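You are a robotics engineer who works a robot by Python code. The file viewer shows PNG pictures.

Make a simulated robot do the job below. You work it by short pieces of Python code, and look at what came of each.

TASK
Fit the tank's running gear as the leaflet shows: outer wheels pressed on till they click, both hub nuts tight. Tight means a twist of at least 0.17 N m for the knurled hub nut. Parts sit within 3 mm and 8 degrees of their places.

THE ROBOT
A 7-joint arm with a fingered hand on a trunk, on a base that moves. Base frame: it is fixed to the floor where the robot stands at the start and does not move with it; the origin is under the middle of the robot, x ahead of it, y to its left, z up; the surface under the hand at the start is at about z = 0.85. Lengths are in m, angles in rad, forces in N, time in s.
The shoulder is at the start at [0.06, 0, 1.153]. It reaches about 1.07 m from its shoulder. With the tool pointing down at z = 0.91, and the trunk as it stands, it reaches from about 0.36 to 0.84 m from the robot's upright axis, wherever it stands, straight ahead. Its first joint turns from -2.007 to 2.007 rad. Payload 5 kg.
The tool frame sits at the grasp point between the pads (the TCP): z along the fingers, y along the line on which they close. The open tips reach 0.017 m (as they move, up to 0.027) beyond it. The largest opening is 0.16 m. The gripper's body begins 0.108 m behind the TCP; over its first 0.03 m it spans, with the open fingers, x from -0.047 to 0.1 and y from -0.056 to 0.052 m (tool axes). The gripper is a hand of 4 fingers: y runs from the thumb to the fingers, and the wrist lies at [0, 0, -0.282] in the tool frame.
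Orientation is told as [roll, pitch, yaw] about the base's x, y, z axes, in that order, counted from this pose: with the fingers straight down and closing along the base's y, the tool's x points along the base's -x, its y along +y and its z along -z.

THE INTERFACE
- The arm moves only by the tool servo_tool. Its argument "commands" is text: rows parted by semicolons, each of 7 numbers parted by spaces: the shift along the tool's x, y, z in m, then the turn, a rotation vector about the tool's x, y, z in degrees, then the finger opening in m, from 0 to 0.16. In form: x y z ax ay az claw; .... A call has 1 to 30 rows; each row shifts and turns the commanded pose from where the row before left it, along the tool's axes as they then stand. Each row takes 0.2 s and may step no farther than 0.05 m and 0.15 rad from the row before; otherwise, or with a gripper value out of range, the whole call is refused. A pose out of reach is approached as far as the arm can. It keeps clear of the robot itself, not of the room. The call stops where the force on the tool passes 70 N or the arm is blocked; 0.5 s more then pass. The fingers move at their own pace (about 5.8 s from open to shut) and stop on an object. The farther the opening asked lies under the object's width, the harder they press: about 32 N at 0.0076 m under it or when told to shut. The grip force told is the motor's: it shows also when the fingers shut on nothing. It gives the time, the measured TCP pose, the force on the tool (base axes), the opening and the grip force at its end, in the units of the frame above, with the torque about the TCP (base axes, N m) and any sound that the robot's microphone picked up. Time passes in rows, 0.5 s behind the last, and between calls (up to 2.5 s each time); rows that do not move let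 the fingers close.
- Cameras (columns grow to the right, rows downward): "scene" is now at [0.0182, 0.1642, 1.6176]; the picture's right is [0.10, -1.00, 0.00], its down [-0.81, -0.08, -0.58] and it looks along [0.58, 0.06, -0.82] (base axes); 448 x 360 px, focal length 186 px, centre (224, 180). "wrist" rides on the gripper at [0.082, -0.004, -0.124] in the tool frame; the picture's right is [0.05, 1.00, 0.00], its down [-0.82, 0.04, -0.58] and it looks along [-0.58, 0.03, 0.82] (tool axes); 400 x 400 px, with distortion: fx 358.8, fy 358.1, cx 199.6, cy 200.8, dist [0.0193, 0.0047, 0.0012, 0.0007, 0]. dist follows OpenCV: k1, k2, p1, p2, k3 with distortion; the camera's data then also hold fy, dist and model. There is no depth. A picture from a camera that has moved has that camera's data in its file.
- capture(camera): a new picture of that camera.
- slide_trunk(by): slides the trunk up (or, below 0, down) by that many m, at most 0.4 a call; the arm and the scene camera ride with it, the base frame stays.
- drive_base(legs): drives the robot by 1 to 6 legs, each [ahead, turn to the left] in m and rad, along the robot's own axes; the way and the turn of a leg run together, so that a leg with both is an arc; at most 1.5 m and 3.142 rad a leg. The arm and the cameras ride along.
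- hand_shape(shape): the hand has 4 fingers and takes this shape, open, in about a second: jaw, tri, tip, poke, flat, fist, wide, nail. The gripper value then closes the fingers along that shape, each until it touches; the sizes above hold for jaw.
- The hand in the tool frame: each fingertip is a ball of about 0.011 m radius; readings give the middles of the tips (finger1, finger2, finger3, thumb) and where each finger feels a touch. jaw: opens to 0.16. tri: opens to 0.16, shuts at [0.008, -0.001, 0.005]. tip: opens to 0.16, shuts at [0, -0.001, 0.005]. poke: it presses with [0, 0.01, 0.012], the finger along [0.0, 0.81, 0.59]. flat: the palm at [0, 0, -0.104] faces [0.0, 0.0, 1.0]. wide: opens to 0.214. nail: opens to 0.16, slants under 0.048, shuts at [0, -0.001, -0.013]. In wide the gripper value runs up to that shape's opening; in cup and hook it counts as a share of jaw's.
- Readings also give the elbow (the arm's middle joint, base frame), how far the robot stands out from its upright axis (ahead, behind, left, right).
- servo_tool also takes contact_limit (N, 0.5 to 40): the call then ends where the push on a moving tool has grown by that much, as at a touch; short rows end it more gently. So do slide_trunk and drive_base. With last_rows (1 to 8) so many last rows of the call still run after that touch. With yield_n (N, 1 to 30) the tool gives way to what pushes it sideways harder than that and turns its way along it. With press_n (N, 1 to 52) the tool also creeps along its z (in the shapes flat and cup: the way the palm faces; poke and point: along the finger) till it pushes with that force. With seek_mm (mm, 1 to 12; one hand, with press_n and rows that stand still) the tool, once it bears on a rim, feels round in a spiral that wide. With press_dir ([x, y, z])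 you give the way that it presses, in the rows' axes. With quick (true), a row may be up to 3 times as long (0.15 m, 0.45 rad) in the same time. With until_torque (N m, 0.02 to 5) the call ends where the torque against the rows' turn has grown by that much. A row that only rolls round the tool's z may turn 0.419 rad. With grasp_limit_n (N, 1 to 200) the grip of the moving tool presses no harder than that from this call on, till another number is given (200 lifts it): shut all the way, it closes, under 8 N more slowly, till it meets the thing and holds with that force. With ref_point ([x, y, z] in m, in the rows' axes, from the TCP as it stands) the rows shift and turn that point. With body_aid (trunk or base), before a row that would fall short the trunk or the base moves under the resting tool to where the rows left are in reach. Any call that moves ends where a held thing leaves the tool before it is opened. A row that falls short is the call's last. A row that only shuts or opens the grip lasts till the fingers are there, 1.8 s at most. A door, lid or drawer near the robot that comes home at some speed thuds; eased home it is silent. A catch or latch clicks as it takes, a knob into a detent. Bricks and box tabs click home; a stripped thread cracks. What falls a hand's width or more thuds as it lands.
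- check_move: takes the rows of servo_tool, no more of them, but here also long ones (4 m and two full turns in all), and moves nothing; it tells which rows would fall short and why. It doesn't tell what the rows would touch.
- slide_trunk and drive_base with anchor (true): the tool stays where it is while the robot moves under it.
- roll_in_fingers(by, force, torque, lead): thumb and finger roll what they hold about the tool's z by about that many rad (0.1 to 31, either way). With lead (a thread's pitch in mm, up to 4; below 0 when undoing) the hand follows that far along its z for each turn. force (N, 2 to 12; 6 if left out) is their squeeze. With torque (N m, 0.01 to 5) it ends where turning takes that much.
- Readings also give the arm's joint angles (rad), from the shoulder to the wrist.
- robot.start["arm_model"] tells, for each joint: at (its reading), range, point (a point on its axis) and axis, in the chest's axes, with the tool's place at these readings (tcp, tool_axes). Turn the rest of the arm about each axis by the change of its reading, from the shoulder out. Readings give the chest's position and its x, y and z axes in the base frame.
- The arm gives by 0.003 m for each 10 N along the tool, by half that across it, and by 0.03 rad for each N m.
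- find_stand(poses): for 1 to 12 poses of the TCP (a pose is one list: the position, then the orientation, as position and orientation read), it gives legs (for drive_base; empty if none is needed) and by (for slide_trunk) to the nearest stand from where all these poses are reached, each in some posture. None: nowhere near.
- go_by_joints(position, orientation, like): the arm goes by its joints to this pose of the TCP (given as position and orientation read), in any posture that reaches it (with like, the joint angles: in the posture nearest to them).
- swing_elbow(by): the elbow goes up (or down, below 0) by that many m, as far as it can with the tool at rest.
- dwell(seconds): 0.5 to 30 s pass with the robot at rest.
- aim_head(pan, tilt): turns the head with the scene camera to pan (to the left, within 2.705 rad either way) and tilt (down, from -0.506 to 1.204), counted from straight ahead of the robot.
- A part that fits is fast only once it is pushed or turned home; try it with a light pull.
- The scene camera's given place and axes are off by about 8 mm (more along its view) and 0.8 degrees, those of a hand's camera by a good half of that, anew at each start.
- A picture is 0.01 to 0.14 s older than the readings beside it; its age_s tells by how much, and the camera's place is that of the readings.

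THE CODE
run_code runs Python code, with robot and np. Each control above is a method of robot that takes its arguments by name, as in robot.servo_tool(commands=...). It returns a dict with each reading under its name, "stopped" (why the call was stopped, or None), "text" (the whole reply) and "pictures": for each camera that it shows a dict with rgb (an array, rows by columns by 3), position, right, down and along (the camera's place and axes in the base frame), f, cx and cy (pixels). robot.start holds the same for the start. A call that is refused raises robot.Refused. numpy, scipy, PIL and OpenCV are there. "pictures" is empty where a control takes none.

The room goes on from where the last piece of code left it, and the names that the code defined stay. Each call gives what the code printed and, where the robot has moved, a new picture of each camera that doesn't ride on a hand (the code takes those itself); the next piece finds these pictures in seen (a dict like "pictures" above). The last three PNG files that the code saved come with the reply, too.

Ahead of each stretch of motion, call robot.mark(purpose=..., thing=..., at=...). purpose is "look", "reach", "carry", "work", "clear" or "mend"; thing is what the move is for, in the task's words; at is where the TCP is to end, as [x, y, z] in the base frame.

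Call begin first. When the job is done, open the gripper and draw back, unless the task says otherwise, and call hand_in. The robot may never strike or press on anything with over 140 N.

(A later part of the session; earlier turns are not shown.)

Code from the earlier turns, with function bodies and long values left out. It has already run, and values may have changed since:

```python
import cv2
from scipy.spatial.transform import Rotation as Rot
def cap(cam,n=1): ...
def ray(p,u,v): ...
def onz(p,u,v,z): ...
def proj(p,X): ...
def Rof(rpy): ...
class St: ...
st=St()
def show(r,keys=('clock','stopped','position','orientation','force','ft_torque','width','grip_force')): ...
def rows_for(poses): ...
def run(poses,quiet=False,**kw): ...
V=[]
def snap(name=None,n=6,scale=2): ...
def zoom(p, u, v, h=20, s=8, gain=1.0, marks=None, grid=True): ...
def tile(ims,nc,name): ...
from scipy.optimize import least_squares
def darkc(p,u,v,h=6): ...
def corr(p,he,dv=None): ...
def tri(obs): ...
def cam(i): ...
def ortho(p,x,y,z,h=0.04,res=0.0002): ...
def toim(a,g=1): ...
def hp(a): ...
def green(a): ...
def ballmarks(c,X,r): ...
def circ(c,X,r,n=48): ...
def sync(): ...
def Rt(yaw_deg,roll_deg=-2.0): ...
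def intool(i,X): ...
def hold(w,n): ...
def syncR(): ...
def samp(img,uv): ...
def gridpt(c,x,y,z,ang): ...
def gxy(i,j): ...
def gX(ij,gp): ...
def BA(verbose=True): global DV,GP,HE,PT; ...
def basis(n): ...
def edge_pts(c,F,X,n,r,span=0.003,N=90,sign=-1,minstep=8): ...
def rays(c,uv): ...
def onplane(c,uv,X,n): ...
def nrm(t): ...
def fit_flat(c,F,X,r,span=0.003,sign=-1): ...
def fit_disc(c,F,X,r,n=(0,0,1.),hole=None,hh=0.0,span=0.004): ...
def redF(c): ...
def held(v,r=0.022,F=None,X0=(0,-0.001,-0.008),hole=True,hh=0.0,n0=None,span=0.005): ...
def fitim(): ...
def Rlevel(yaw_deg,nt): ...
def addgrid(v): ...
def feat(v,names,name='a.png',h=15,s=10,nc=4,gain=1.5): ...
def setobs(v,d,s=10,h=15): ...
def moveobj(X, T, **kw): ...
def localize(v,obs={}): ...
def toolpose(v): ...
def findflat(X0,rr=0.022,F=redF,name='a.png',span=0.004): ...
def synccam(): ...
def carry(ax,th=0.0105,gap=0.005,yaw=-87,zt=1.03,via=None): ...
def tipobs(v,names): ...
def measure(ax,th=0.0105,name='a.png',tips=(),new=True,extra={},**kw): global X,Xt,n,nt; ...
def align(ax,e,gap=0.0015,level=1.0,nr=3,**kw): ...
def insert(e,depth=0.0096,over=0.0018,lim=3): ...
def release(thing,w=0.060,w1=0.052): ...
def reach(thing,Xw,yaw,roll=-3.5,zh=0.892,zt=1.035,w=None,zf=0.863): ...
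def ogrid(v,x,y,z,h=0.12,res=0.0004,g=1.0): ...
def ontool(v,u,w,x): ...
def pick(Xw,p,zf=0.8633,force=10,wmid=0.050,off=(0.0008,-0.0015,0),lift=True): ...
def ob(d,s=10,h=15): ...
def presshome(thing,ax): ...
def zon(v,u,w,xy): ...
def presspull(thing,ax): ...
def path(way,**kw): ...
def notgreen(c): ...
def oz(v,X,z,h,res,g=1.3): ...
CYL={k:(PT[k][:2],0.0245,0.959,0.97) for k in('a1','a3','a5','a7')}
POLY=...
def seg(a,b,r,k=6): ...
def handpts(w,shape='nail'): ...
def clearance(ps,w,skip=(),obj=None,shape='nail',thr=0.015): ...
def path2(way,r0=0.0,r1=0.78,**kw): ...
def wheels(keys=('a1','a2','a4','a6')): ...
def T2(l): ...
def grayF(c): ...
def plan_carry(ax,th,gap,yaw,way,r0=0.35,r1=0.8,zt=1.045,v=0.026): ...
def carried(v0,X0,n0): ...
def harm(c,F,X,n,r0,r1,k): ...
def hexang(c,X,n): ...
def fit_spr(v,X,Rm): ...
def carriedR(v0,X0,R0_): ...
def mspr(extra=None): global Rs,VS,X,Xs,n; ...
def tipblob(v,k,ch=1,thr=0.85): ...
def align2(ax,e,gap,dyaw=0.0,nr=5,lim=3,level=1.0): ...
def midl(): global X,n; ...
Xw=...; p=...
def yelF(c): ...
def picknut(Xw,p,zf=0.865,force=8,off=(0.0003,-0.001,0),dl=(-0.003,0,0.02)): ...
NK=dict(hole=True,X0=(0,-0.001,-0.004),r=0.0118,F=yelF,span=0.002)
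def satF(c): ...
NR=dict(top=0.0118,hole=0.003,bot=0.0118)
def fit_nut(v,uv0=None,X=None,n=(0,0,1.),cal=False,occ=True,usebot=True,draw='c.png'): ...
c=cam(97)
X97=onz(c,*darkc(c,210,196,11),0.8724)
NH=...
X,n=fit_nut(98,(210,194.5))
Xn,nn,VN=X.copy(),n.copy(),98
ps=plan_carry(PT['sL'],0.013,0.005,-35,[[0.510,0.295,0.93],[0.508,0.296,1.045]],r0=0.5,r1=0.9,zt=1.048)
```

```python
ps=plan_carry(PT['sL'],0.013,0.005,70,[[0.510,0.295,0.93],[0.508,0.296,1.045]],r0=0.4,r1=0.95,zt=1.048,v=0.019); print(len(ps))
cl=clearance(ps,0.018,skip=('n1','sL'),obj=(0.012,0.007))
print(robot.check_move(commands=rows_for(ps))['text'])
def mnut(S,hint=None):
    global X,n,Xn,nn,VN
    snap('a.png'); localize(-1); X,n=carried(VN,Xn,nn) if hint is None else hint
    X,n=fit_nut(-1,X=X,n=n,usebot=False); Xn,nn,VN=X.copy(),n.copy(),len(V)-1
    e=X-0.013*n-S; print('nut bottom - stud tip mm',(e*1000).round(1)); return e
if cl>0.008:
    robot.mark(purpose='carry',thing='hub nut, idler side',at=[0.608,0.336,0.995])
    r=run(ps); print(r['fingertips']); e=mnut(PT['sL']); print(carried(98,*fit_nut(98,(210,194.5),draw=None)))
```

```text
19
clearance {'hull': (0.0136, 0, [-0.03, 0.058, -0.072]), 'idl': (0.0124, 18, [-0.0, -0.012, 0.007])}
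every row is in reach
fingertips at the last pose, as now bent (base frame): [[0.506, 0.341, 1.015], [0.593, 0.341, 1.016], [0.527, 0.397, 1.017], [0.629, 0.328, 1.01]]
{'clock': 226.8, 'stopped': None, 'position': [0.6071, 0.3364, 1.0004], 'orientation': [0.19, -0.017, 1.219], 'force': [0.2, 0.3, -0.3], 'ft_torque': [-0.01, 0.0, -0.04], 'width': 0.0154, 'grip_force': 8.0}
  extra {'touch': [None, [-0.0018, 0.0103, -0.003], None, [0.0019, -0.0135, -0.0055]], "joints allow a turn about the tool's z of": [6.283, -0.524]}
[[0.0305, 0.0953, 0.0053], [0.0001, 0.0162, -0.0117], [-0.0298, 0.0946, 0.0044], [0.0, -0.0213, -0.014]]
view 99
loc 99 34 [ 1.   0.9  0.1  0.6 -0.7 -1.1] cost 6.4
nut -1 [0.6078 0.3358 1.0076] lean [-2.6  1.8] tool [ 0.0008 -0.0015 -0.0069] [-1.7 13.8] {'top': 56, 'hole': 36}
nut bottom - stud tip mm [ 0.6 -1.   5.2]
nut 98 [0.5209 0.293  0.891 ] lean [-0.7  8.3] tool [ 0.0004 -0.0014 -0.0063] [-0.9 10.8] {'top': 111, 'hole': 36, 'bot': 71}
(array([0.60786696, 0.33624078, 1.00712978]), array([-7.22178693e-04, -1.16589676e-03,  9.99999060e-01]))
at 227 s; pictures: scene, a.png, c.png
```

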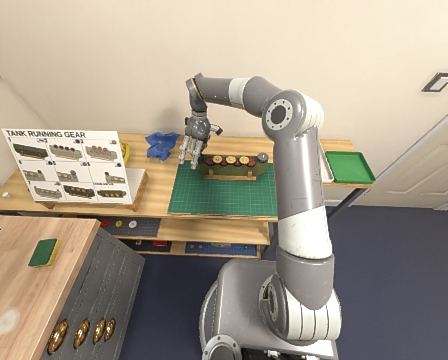

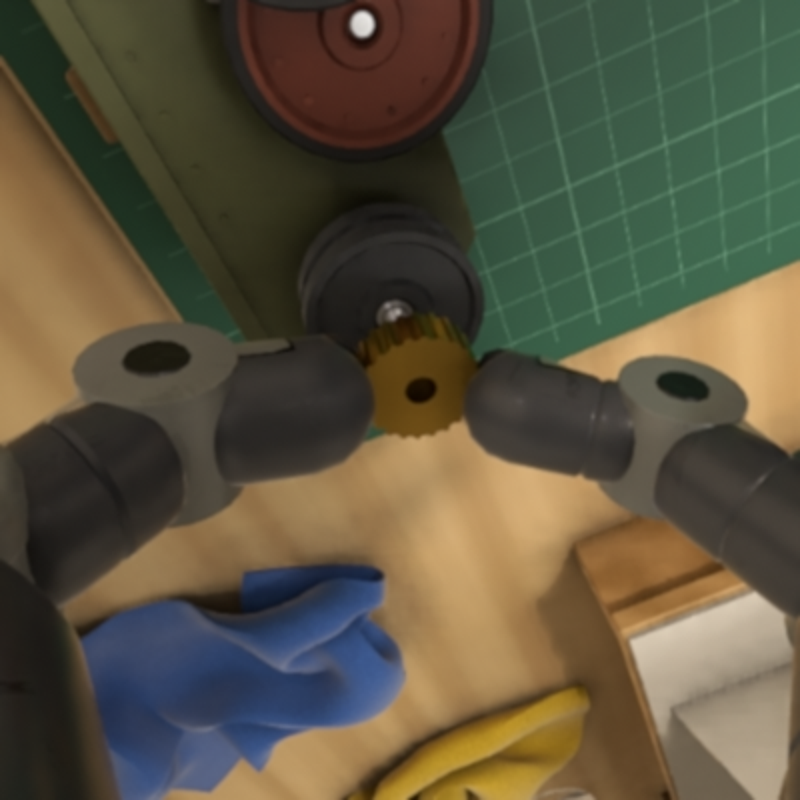

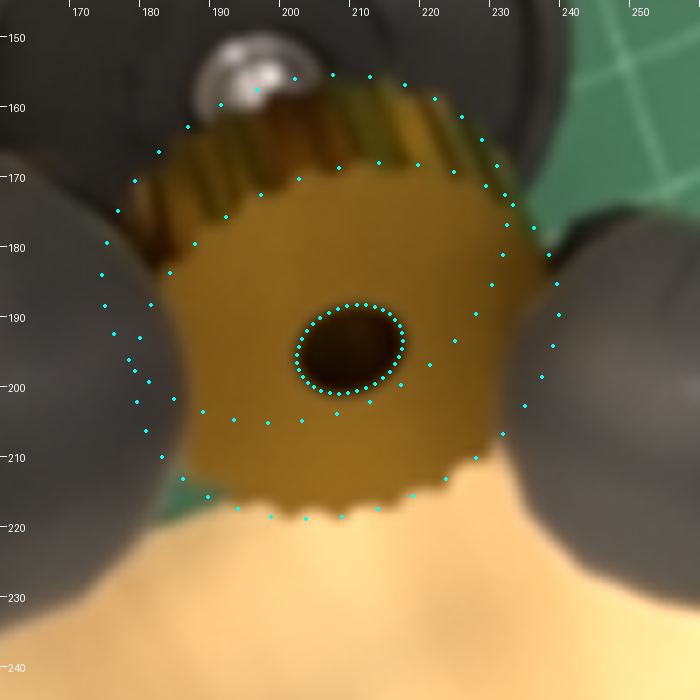

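```python
Xn,nn=fit_nut(98,(210,194.5),draw=None); VN=98; H0=np.array(darkc(V[98],210,194.5,11))
def mnut(S,ref,new=True):
    global X,n
    if new: snap('a.png')
    localize(-1); o=tipblob(-1,ref) if ref and 8<proj(cam(-1),PT[ref])[0].min() else {}
    if o: localize(-1,o)
    X,n=carried(VN,Xn,nn); c=cam(-1); h=np.array(darkc(c,*H0,11)); X=X+onplane(c,[h],X,n)[0]-onplane(c,[H0],X,n)[0]
    e=X-0.013*n-S; print('nut',X.round(4),'hole shift px',(h-H0).round(1),'bottom - tip mm',(e*1000).round(1))
    a,b,_=basis(n); tt=np.linspace(0,2*np.pi,36)[:,None]; ring=NR['top']*(np.cos(tt)*a+np.sin(tt)*b)
    zoom(c,205,165,70,6,1.5,np.r_[proj(c,np.r_[X+ring,X-NH*n+ring]),circ(c,np.r_[S[:2],0.9797],0.0201)]).save('c.png')
    return e
e=mnut(PT['sL'],'a1',new=False)
if np.abs(e[:2]).max()<0.001:
    P=st.p-np.r_[e[:2]*0.8,0]
    r=run([(P-[0,0,z],st.R,st.w) for z in (0.001,0.0025,0.004,0.005,0.006,0.007,0.008,0.009,0.010)],contact_limit=2.5)
    e=mnut(PT['sL'],'a1')
```

```text
nut 98 [0.5209 0.293  0.891 ] lean [-0.7  8.3] tool [ 0.0004 -0.0014 -0.0063] [-0.9 10.8] {'top': 111, 'hole': 36, 'bot': 71}
loc 99 34 [ 1.   0.9  0.1  0.6 -0.7 -1.1] cost 6.4
a1 resid 2.4 0.6
loc 99 34 [ 1.7  0.5  0.   2.5  2.2 -0.4] cost 11.1
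nut [0.6085 0.3358 1.0071] hole shift px [ 0.1 -0.1] bottom - tip mm [ 0.6 -0.6  4.6]
{'clock': 229.3, 'stopped': "stopped in row 9: the force on the tool changed by as much as was asked; the commanded pose now lies on the row's line, as far along as the tool got", 'position': [0.6077, 0.337, 0.9925], 'orientation': [0.19, -0.017, 1.217], 'force': [-0.1, -0.8, 1.0], 'ft_torque': [0.02, -0.01, 0.03], 'width': 0.0155, 'grip_force': 8.0}
  extra {'touch': [None, [-0.0021, 0.0099, -0.0019], None, [0.0005, -0.0133, -0.0036]], "joints allow a turn about the tool's z of": [6.283, -0.524], 'stopped in row 9': "the force on the tool changed by as much as was asked; the commanded pose now lies on the row's line, as far along as the tool got"}
view 100
loc 100 28 [ 1.   0.4 -0.   0.  -1.1 -0.8] cost 4.9
a1 resid 2.9 0.6
loc 100 28 [ 1.8 -0.1  0.   1.8  2.5  0.1] cost 10.3
nut [0.6082 0.335  0.9982] hole shift px [ 0.2 -1.5] bottom - tip mm [ 0.4 -1.4 -4.2]
at 229 s; pictures: scene, a.png, c.png
```

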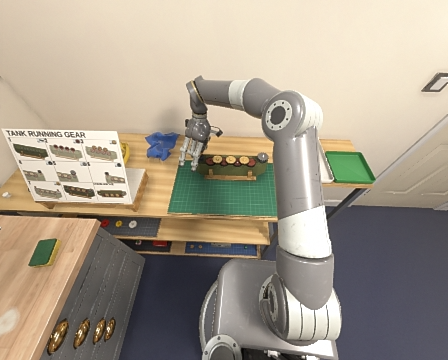

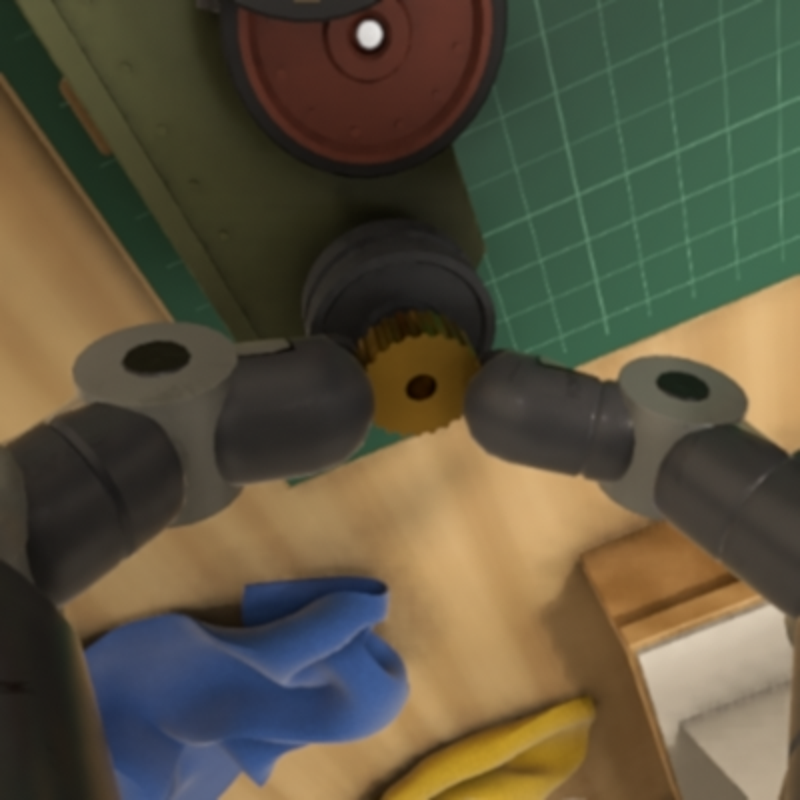

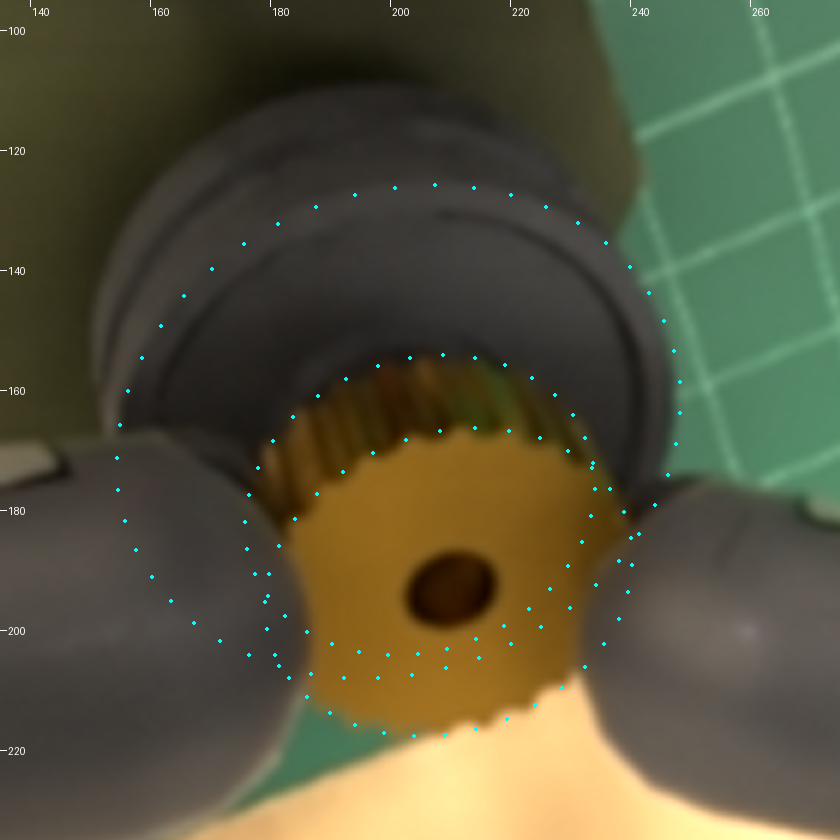

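```python
def turn(deg,S,step=8,sink=0.0,w=None,**kw):
    p,R=toolpose(-1); arm=p-np.r_[S[:2],p[2]]; k=int(np.ceil(abs(deg)/step)); ps=[]
    for f in np.arange(1,k+1)/k:
        D=Rot.from_euler('z',deg*f,degrees=True).as_matrix(); ps.append((st.p+D@arm-arm-[0,0,sink*f],D@st.R,st.w if w is None else w))
    print('arm',arm.round(4)); return ps
robot.mark(purpose='work',thing='hub nut, idler side: screw on',at=[0.608,0.336,0.987])
p,R=toolpose(-1); Xc=p+R@np.array([0.0004,-0.0014,-0.0063])
ps=turn(-110,Xc,sink=0.0008)
if clearance(ps,0.018,skip=('n1','sL','idl'))>0.008:
    r=run(ps,until_torque=0.15); print(r['fingertips']); e=mnut(PT['sL'],'a1')
```

```text
arm [-0.0022  0.0014  0.    ]
clearance {'a2': (0.0095, 9, [0.0, -0.046, -0.019])}
{'clock': 232.4, 'stopped': None, 'position': [0.6101, 0.3379, 0.9913], 'orientation': [0.192, -0.015, -0.697], 'force': [-1.0, 2.6, 0.3], 'ft_torque': [-0.01, -0.01, 0.01], 'width': 0.0155, 'grip_force': 7.8}
  extra {'touch': [None, [-0.0023, 0.0097, -0.0029], None, [0.0013, -0.0133, -0.0034]], "joints allow a turn about the tool's z of": [5.061, -2.793]}
[[0.0305, 0.0953, 0.0053], [0.0001, 0.0162, -0.0117], [-0.0298, 0.0946, 0.0044], [0.0, -0.0213, -0.014]]
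view 101
loc 101 14 [ 0.4  0.1 -0.6 -0.4 -0.3  0.5] cost 2.8
a1 resid 4.1 -0.7
loc 101 14 [-0.1 -0.5 -0.2  2.9 -2.1  1. ] cost 19.1
nut [0.6064 0.336  0.9986] hole shift px [ 0.4 -1.6] bottom - tip mm [-1.3 -0.4 -3.9]
at 232 s; pictures: scene, a.png, c.png
```

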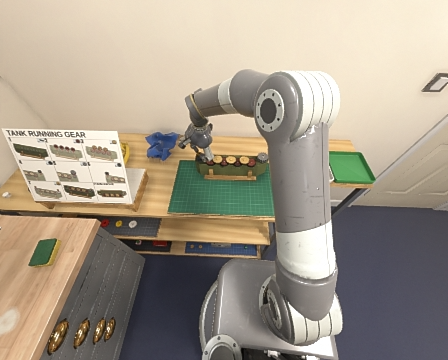

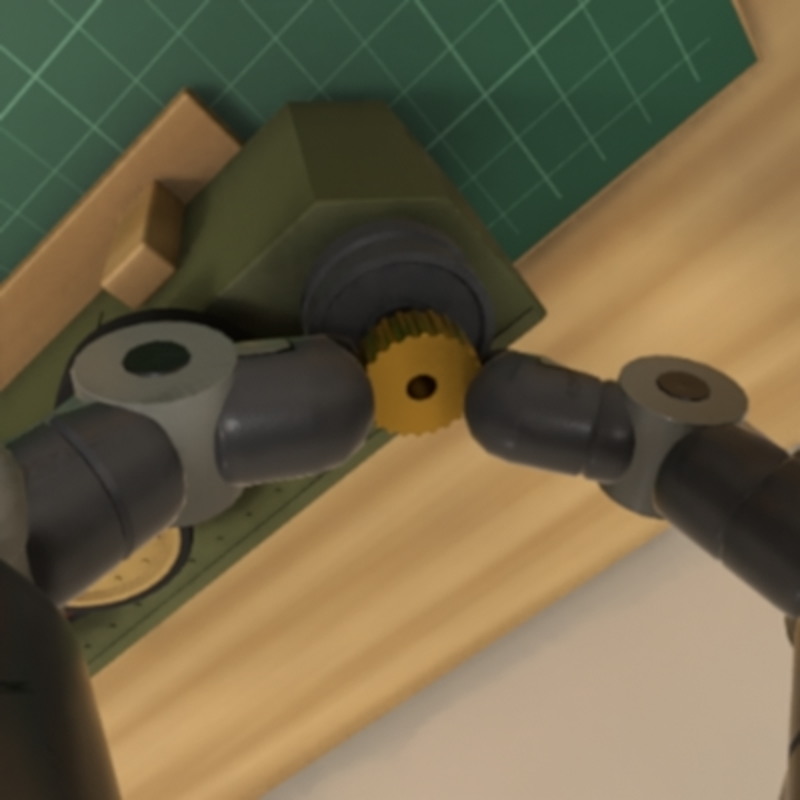

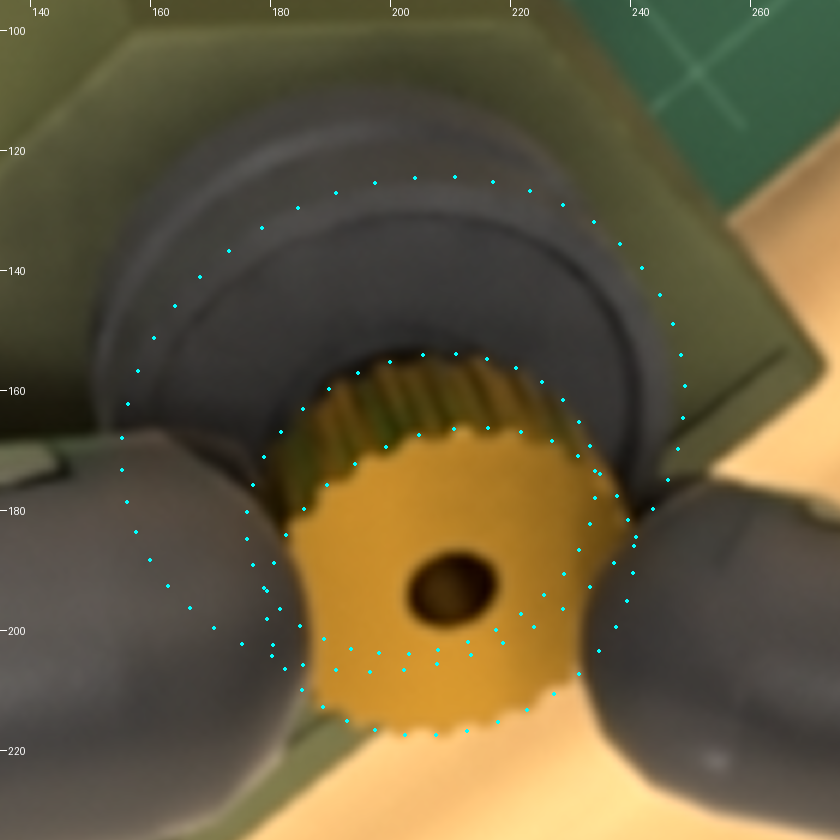

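```python
localize(-1); synccam()
R=Rt(-40,0); T=np.r_[PT['sL'][:2],0.984]-R@np.array([0.0003,-0.0013,0])
ps=[(st.p.copy(),st.R,0.032)]+path([T],R=R,w=0.032,nmin=4)
r=run(ps); print(r['fingertips'])
def nutz(S,name='a.png',new=True):
    if new: snap(name)
    localize(-1); c=cam(-1); p,R=toolpose(-1)
    F=cv2.GaussianBlur(redF(c),(0,0),3)-cv2.GaussianBlur(redF(c),(0,0),9)
    zs=np.arange(0.988,1.006,0.0002); uv=proj(c,np.c_[np.tile(S[:2],(len(zs),1)),zs]); h=darkc(c,*uv[samp(F,uv).argmin()],11)
    z,d=zon(-1,*h,S); print('nut top z',z,'px off axis',d,'tcp',p.round(4),'nut in tool',(R.T@(onz(c,*h,z)-p)).round(4))
    zoom(c,208,178,70,6,1.5,np.r_[circ(c,np.r_[S[:2],z],0.0118,24),circ(c,np.r_[S[:2],0.9797 if S[1]>0.2 else 0.9822],0.0201 if S[1]>0.2 else 0.028)]).save('c.png'); return z
nutz(PT['sL'])
```

```text
loc 101 14 [ 0.4  0.1 -0.6 -0.4 -0.3  0.5] cost 2.8
{'clock': 234.9, 'stopped': None, 'position': [0.6078, 0.3364, 0.9852], 'orientation': [-0.002, 0.002, -0.701], 'force': [0.0, 0.2, 0.0], 'ft_torque': [-0.01, 0.0, 0.04], 'width': 0.0323, 'grip_force': 0.0}
  extra {"joints allow a turn about the tool's z of": [5.236, -2.618]}
[[0.0299, 0.1233, -0.0131], [-0.0002, 0.026, -0.0121], [-0.0293, 0.1234, -0.0145], [-0.0005, -0.0289, -0.015]]
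view 102
loc 102 23 [ 0.7 -1.2 -0.4 -1.6 -0.7 -0.5] cost 6.1
nut top z 0.9964 px off axis 0.2 tcp [0.6088 0.3366 0.9838] nut in tool [ 0.0006 -0.0008 -0.0126]
at 235 s; pictures: scene, a.png, c.png
```

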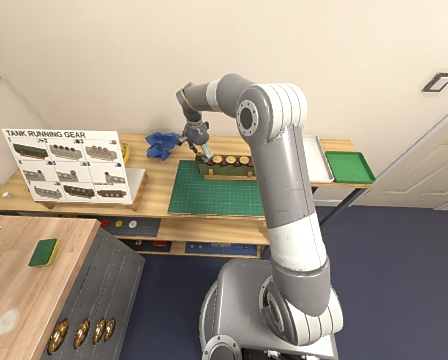

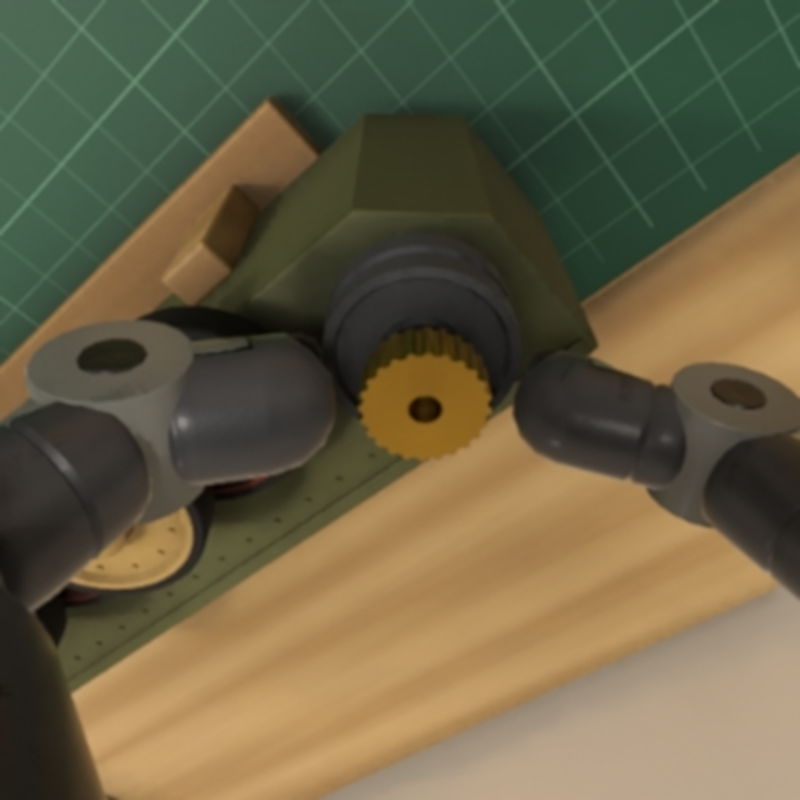

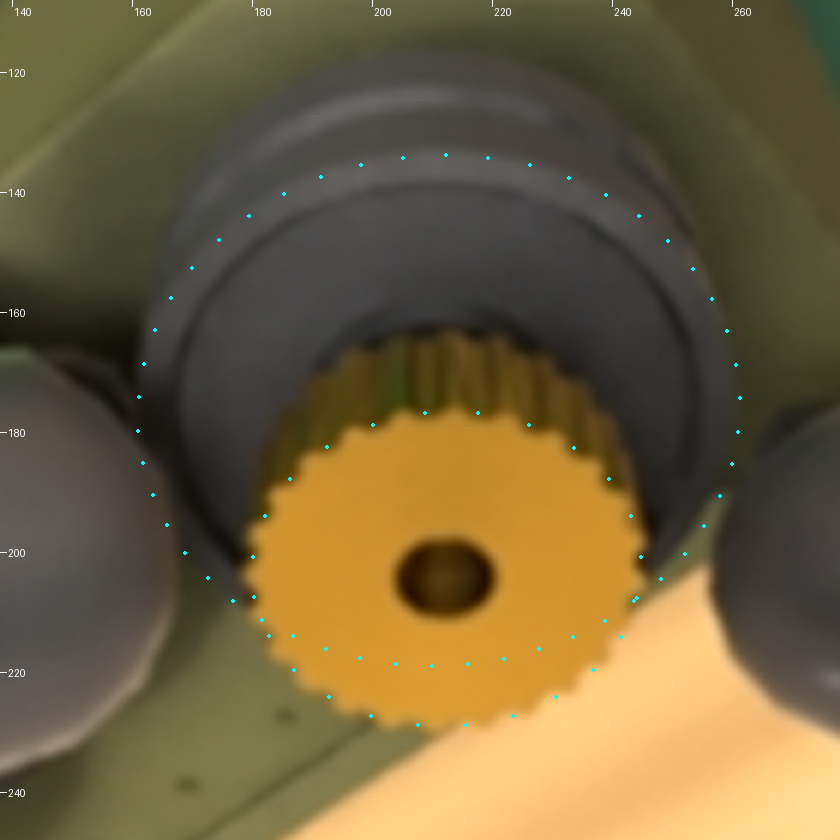

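```python
r=robot.roll_in_fingers(by=6.28,force=6,lead=1.0); st.last=r; st.w=r['width']; sync(); print(r['text'])
nutz(PT['sL'])
```

```text
clock: 276.9
position: [0.6032, 0.3332, 0.985]
orientation: [0.018, -0.001, -3.138]
force: [-0.5, -1.7, 1.1]
mean force: [-0.43, -0.75, 1.51]
ft_torque: [-0.17, 0.02, -0.02]
width: 0.0264
grip_force: 0.0
shape: nail
fingertips: [[0.03, 0.0965, 0.004], [-0.0001, 0.0225, -0.0125], [-0.0306, 0.1069, -0.0005], [0.0005, -0.0265, -0.014]]
touch: [-, -, [-0.026, 0.1008, 0.0046], -]
joint angles: [-0.759, 0.714, -0.311, 1.389, -0.141, 1.271, 1.635]
elbow: [0.2742, 0.1861, 1.419]
trunk travel left (down, up): [-0.763, 0.227]
robot x, y, heading: [0.0025, -0.0011, -0.004]
stands out: [0.71, 0.302, 0.426, 0.345]
chest position: [0.0002, 0.0002, 1.1541]
chest axes: [[1.0, -0.0002, 0.0], [0.0002, 1.0, -0.0002], [0.0, 0.0002, 1.0]]
head pan, tilt: [0.096, 0.953]
fingers rolled: 6.283
strokes: 8
view 103
loc 103 58 [-0.3  0.3 -0.1 -0.2 -1.  -1.5] cost 9.2
nut top z 1.0008 px off axis 1.0 tcp [0.6025 0.3333 0.9855] nut in tool [ 0.0053 -0.0032 -0.0154]
at 277 s; pictures: scene, a.png, c.png
```

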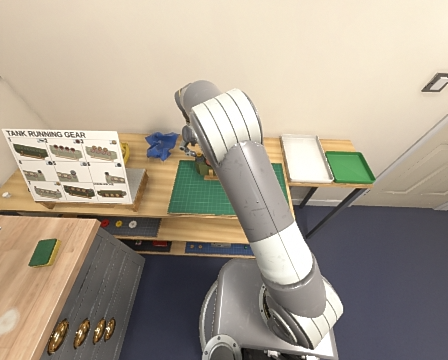

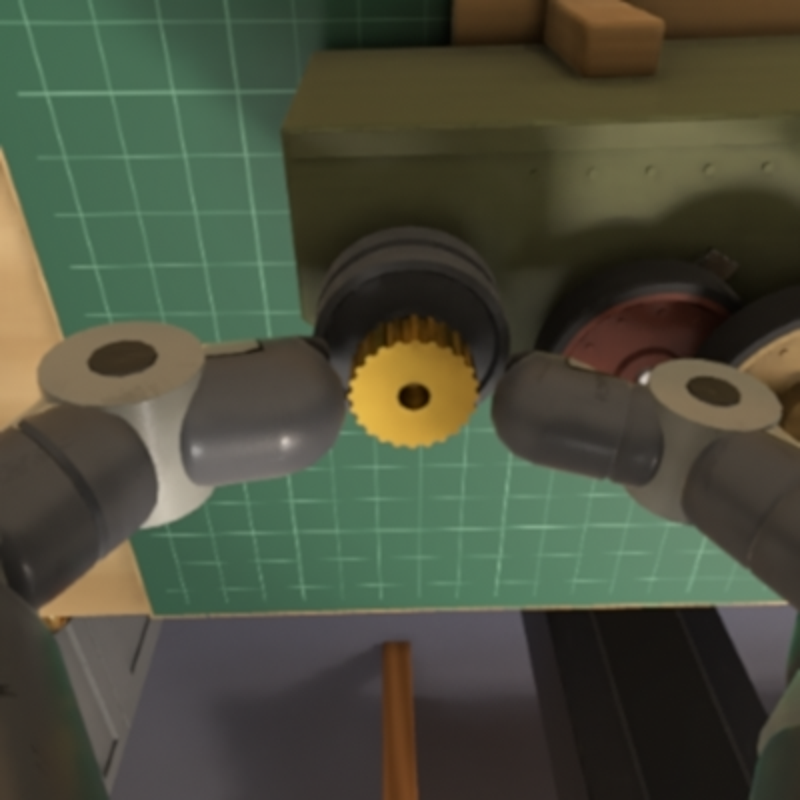

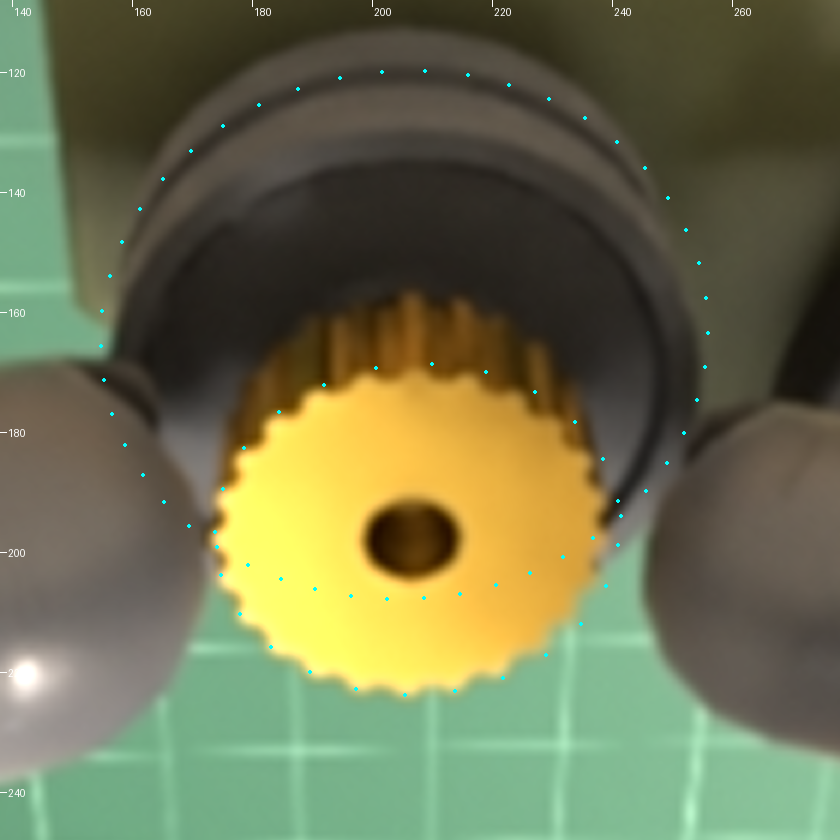

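```python
print({k:r[k] for k in r if k not in robot.start})
robot.mark(purpose='mend',thing='hub nut, idler side: free the spare fingers from the wheel row',at=[0.604,0.335,1.025])
sync(); syncR()
r=run([(st.p+[0,0,z],st.R,0.034) for z in (0.002,0.006,0.014,0.026,0.036,0.04)]); print(r['fingertips'])
r=run(path([st.p+[0.001,0,0.0]],R=Rt(-85,0))); snap('a.png',scale=2.5); localize(-1); wheels(('a2','a4','a6'))
```

```text
{'mean force': [-0.43, -0.75, 1.51], 'touch': [None, None, [-0.026, 0.1008, 0.0046], None], 'fingers rolled': 6.283, 'strokes': 8}
{'clock': 278.6, 'stopped': None, 'position': [0.6019, 0.3347, 1.0258], 'orientation': [0.011, 0.002, -3.139], 'force': [-0.7, 0.6, 0.6], 'ft_torque': [-0.03, 0.0, -0.01], 'width': 0.0345, 'grip_force': 0.0}
  extra {"joints allow a turn about the tool's z of": [2.793, -5.061]}
[[0.03, 0.1232, -0.0126], [0.0003, 0.0267, -0.0123], [-0.0293, 0.1252, -0.015], [0.0003, -0.0302, -0.014]]
{'clock': 282.6, 'stopped': None, 'position': [0.6053, 0.3343, 1.0253], 'orientation': [0.004, 0.001, -1.482], 'force': [0.2, -0.5, 0.0], 'ft_torque': [-0.02, -0.01, 0.0], 'width': 0.0345, 'grip_force': 0.1}
  extra {"joints allow a turn about the tool's z of": [4.363, -3.316]}
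view 104
loc 104 56 [ 0.6 -0.6 -0.3  0.2 -0.4 -0.3] cost 8.5
a2 off mm [-2.7  0.7  0.9] lean [-0.   0.2] 0.052
a4 off mm [-2.  1.  1.] lean [-0.1  0.6] 0.057
a6 off mm [-1.2  2.1  1.4] lean [-0.1  0.6] 0.099
at 283 s; pictures: scene, a.png
```

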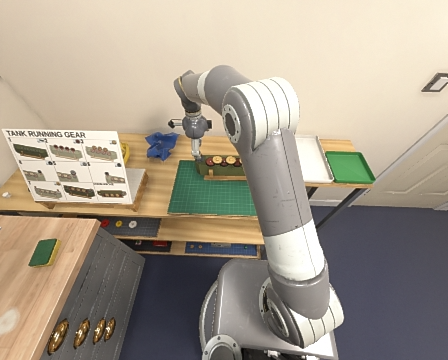

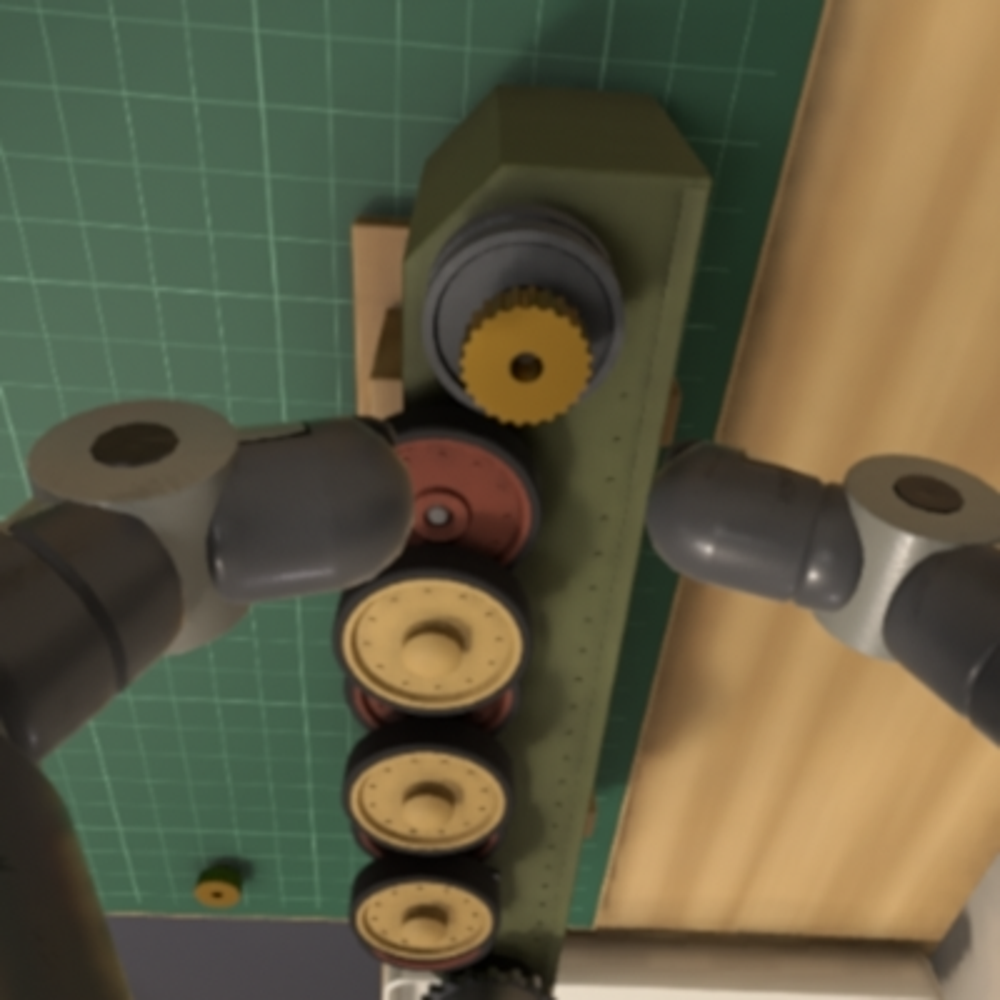

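```python
def wheelpos(v,keys=('a2','a4','a6')):
    c=cam(v); out={}
    for k in keys:
        z=0.9695 if k in('a1','a3','a5','a7') else 0.9823
        Xk,nk,uv,er=fit_disc(c,redF(c),np.r_[PT[k][:2],z],0.02208,span=0.004); Xf,rf=fit_flat(c,redF(c),np.r_[Xk[:2],z],0.0221,0.002); out[k]=Xf
        print(v,k,'3D',((Xk-np.r_[PT[k][:2],z])*1000).round(1),'on plane',((Xf[:2]-PT[k][:2])*1000).round(1),round(rf*1000,2))
    return out
for v in (92,95): wheelpos(v); c=cam(v); print('a1',((onz(c,*{92:(163.7,227),95:(164.5,240.8)}[v],PT['a1'][2])-PT['a1'])*1000).round(1))
W=wheelpos(104); c=cam(104)
A1n=onz(c,438/2.5-.3,515.5/2.5-.3,PT['a1'][2]); print('a1',((A1n-PT['a1'])*1000).round(1))
I,ri=fit_flat(c,c['fl'][:,:,2],np.r_[PT['sL'][0]-0.0037,PT['sL'][1],0.9797],0.0201,0.002); print('idler',I,ri,(I-PT['sL'])*1000)
print('nut z',zon(104,*darkc(c,210,146.5,10),I))
fit_nut(104,X=np.r_[I[:2],0.995],occ=False,usebot=False); fit_nut(102,X=np.r_[PT['sL'][:2],0.9964],occ=True,usebot=False,draw=None)
```

```text
92 a2 3D [-0.2  0.4  0.5] on plane [-0.1 -0.1] 22.2
92 a4 3D [-0.2  0.5  0.5] on plane [-0.1 -0.3] 22.32
92 a6 3D [-0.3  1.5  1. ] on plane [-0.2 -0.1] 22.24
a1 [-0.3 -0.7  0. ]
95 a2 3D [-0.2  0.3  0.3] on plane [-0.1 -0.1] 22.18
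95 a4 3D [-0.2  0.6  0.6] on plane [-0.1 -0.4] 22.31
95 a6 3D [-26.6 274.7 150.2] on plane [-27.8 268.9] 18.39
a1 [-0.4 -0.9  0. ]
104 a2 3D [-2.7  0.7  1. ] on plane [-2.7 -0.2] 22.24
104 a4 3D [-2.  1.  1.] on plane [-1.9 -0.4] 22.36
104 a6 3D [-1.2  2.1  1.4] on plane [-1.1 -0.4] 22.41
a1 [-3.2 -0.9  0. ]
idler [0.60425723 0.33609187 0.9797    ] 0.02021544570079926 [-3.57399484 -0.33735408 -9.74806433]
nut z (np.float64(0.9953), np.float64(0.2))
nut 104 [0.604  0.3365 0.9962] lean [1.2 0.6] tool [ 0.0027 -0.0006  0.0294] [0.6 1.6] {'top': 192, 'hole': 36}
nut 102 [0.6066 0.3371 0.9983] lean [ 2.2 -0.5] tool [ 0.0019 -0.001  -0.0145] [-2.1  1. ] {'top': 108, 'hole': 36}
at 283 s; pictures: c.png
```

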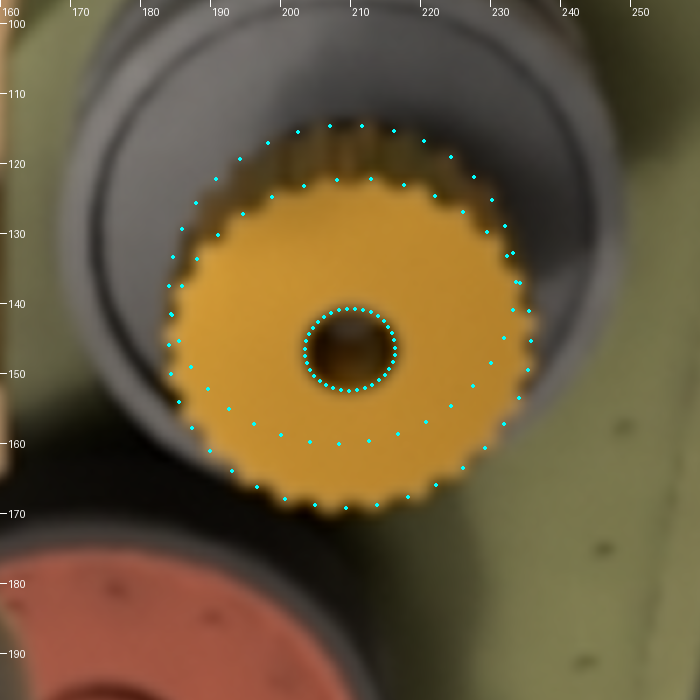

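```python
def shift_hull(ang,cen,d=(0,0)):
    M=Rot.from_euler('z',ang).as_matrix()[:2,:2]; f=lambda P:(np.array(P)-cen)@M.T+cen+d
    for k in ['a%d'%i for i in range(1,8)]+['sL','sR','cL','c1']: PT[k]=np.r_[f(PT[k][:2]),PT[k][2]]
    for k,o in list(CYL.items()):
        if k not in('n1','n2'): CYL[k]=(f(o[0]),)+tuple(o[1:])
    for k,o in list(POLY.items()):
        if k!='tray': POLY[k]=(f(o[0]).astype(np.float32),)+tuple(o[1:])
shift_hull(0.0118,np.array([0.61,0.04])); CYL.pop('n1'); print(PT['sL'],PT['sR'])
NOFF=np.array([0.0002,-0.001,0])
robot.mark(purpose='reach',thing='hub nut, idler side',at=[0.604,0.336,0.982])
synccam(); R=Rt(92,0); T=np.r_[PT['sL'][:2],0.9825]-R@NOFF
ps=path2([np.r_[T[:2],1.015],T],R=R,w=0.033,rot=0.16,r0=-0.05,r1=1.0); print(len(ps))
if clearance(ps,0.033,skip=('sL','idl'))>0.003:
    r=run(ps); print(r['fingertips']); nutz(PT['sL'])
    clearance(turn(-222,PT['sL'],sink=0.002),0.02,skip=('sL','idl')); clearance(turn(-222,PT['sL'],sink=0.002),0.033,skip=('sL','idl'))
```

```text
[0.60433359 0.33638299 0.98944806] [0.63574619 0.04073912 0.99294512]
25
clearance {}
{'clock': 287.9, 'stopped': None, 'position': [0.6027, 0.3364, 0.9816], 'orientation': [0.005, -0.003, 1.604], 'force': [0.0, 0.8, -0.1], 'ft_torque': [0.03, -0.01, 0.03], 'width': 0.0336, 'grip_force': 0.0}
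  extra {"joints allow a turn about the tool's z of": [6.283, -0.349]}
[[0.03, 0.1232, -0.0126], [0.0003, 0.0267, -0.0123], [-0.0293, 0.1252, -0.015], [-0.0003, -0.0288, -0.0144]]
view 105
loc 105 16 [ 2.3  2.2 -0.6  1.1 -2.9 -1.4] cost 14.0
nut top z 0.9963 px off axis 0.3 tcp [0.6022 0.3369 0.9824] nut in tool [ 0.0005 -0.0022 -0.0139]
arm [-0.0022  0.0005  0.    ]
clearance {'a2': (0.0096, 12, [0.0, -0.047, -0.019]), 'a1': (0.0134, 13, [0.0, -0.023, -0.013]), 'hull': (0.0103, 27, [-0.03, 0.095, 0.005])}
arm [-0.0022  0.0005  0.    ]
clearance {'a1': (0.0115, 14, [0.0, -0.03, -0.013]), 'a2': (0.0056, 12, [0.0, -0.054, -0.019]), 'a2cap': (0.0146, 12, [0.0, -0.054, -0.019]), 'hull': (0.0103, 27, [-0.03, 0.095, 0.005])}
at 288 s; pictures: scene, a.png, c.png
```

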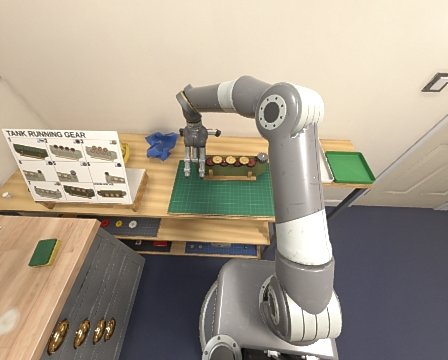

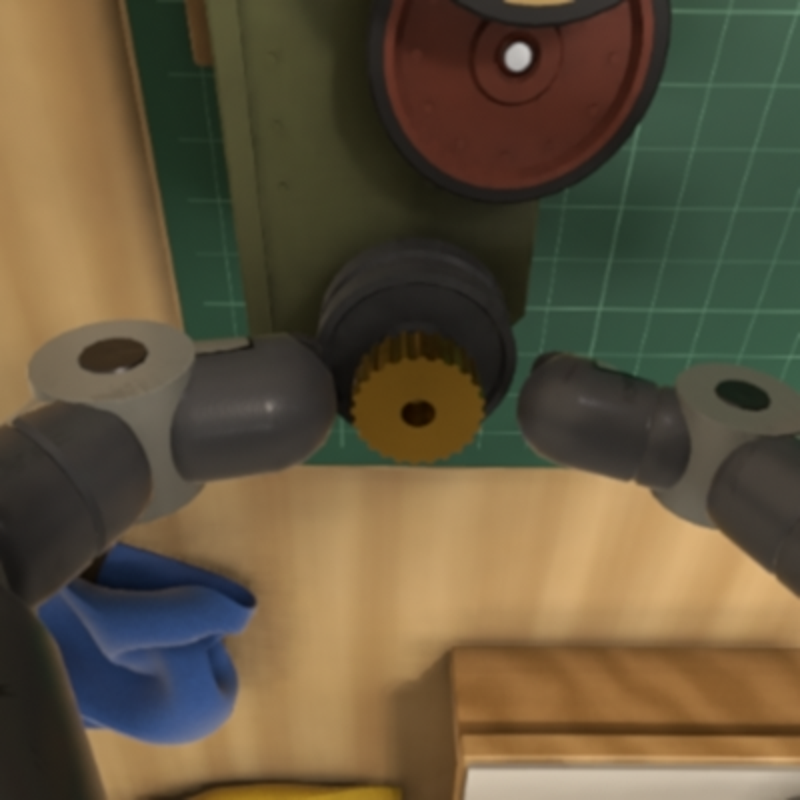

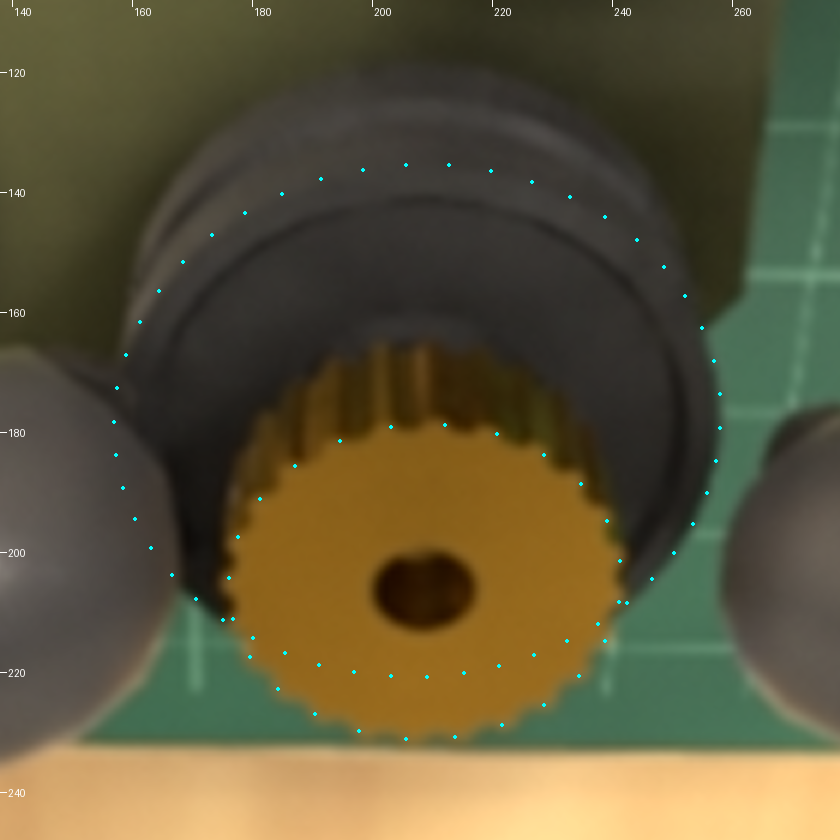

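```python
def spin(deg,w,off=NOFF,step=17,pre=(),**kw):
    k=int(np.ceil(abs(deg)/step))+(2 if step>8 else 0); v=np.ones(k)
    if step>8: v[0]=v[-1]=0.3; v[1]=v[-2]=0.7
    a=v/v.sum()*deg   # degrees clockwise
    rows=['0 0 0 0 0 0 %.4f'%x for x in pre]+['0 0 0 0 0 %.4f %.4f'%(x,w) for x in a]
    r=robot.servo_tool(commands='; '.join(rows),ref_point=[float(x) for x in off],**kw)
    st.last=r; st.w=w; sync(); syncR(); show(r); return r
robot.mark(purpose='work',thing='hub nut, idler side: screw on',at=[0.604,0.336,0.981])
P=st.p+[0.0009,-0.0003,-0.0003]
r=run([(P,st.R,0.028),(P,st.R,0.0),(P,st.R,0.0)],grasp_limit_n=8); print(r['fingertips'])
try: r=spin(220,0.0,until_torque=0.09)
except robot.Refused as ex: print('refused',ex)
print(r['fingertips']); nutz(PT['sL'])
```

```text
{'clock': 289.8, 'stopped': None, 'position': [0.6034, 0.3376, 0.981], 'orientation': [0.005, -0.003, 1.604], 'force': [-0.1, -0.1, 0.8], 'ft_torque': [0.01, 0.0, -0.01], 'width': 0.019, 'grip_force': 7.9}
  extra {'mean force': [-1.02, -0.35, -0.03], 'touch': [None, [-0.0005, 0.0108, -0.012], None, [-0.0001, -0.0136, -0.0147]], "joints allow a turn about the tool's z of": [6.283, -0.349]}
[[0.0301, 0.109, -0.0017], [-0.0001, 0.0197, -0.0115], [-0.0303, 0.1094, -0.0023], [0.0, -0.0226, -0.0143]]
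{'clock': 293.2, 'stopped': None, 'position': [0.6063, 0.3364, 0.9802], 'orientation': [-0.004, 0.002, -2.242], 'force': [-1.3, -1.8, 0.0], 'ft_torque': [0.0, -0.06, 0.01], 'width': 0.0175, 'grip_force': 8.3}
  extra {'touch': [None, [-0.0004, 0.0098, -0.0121], None, [-0.0005, -0.0132, -0.0147]], "joints allow a turn about the tool's z of": [3.665, -4.189]}
[[0.0299, 0.0935, 0.0047], [0.0, 0.0178, -0.0124], [-0.0301, 0.0956, 0.0037], [0.0, -0.0226, -0.0143]]
view 106
loc 106 78 [ 1.7  0.3  0.5 -0.7 -1.   1.7] cost 12.7
nut top z 0.9951 px off axis 0.4 tcp [0.6054 0.3347 0.9806] nut in tool [ 0.0007 -0.0018 -0.0145]
at 293 s; pictures: scene, a.png, c.png
```

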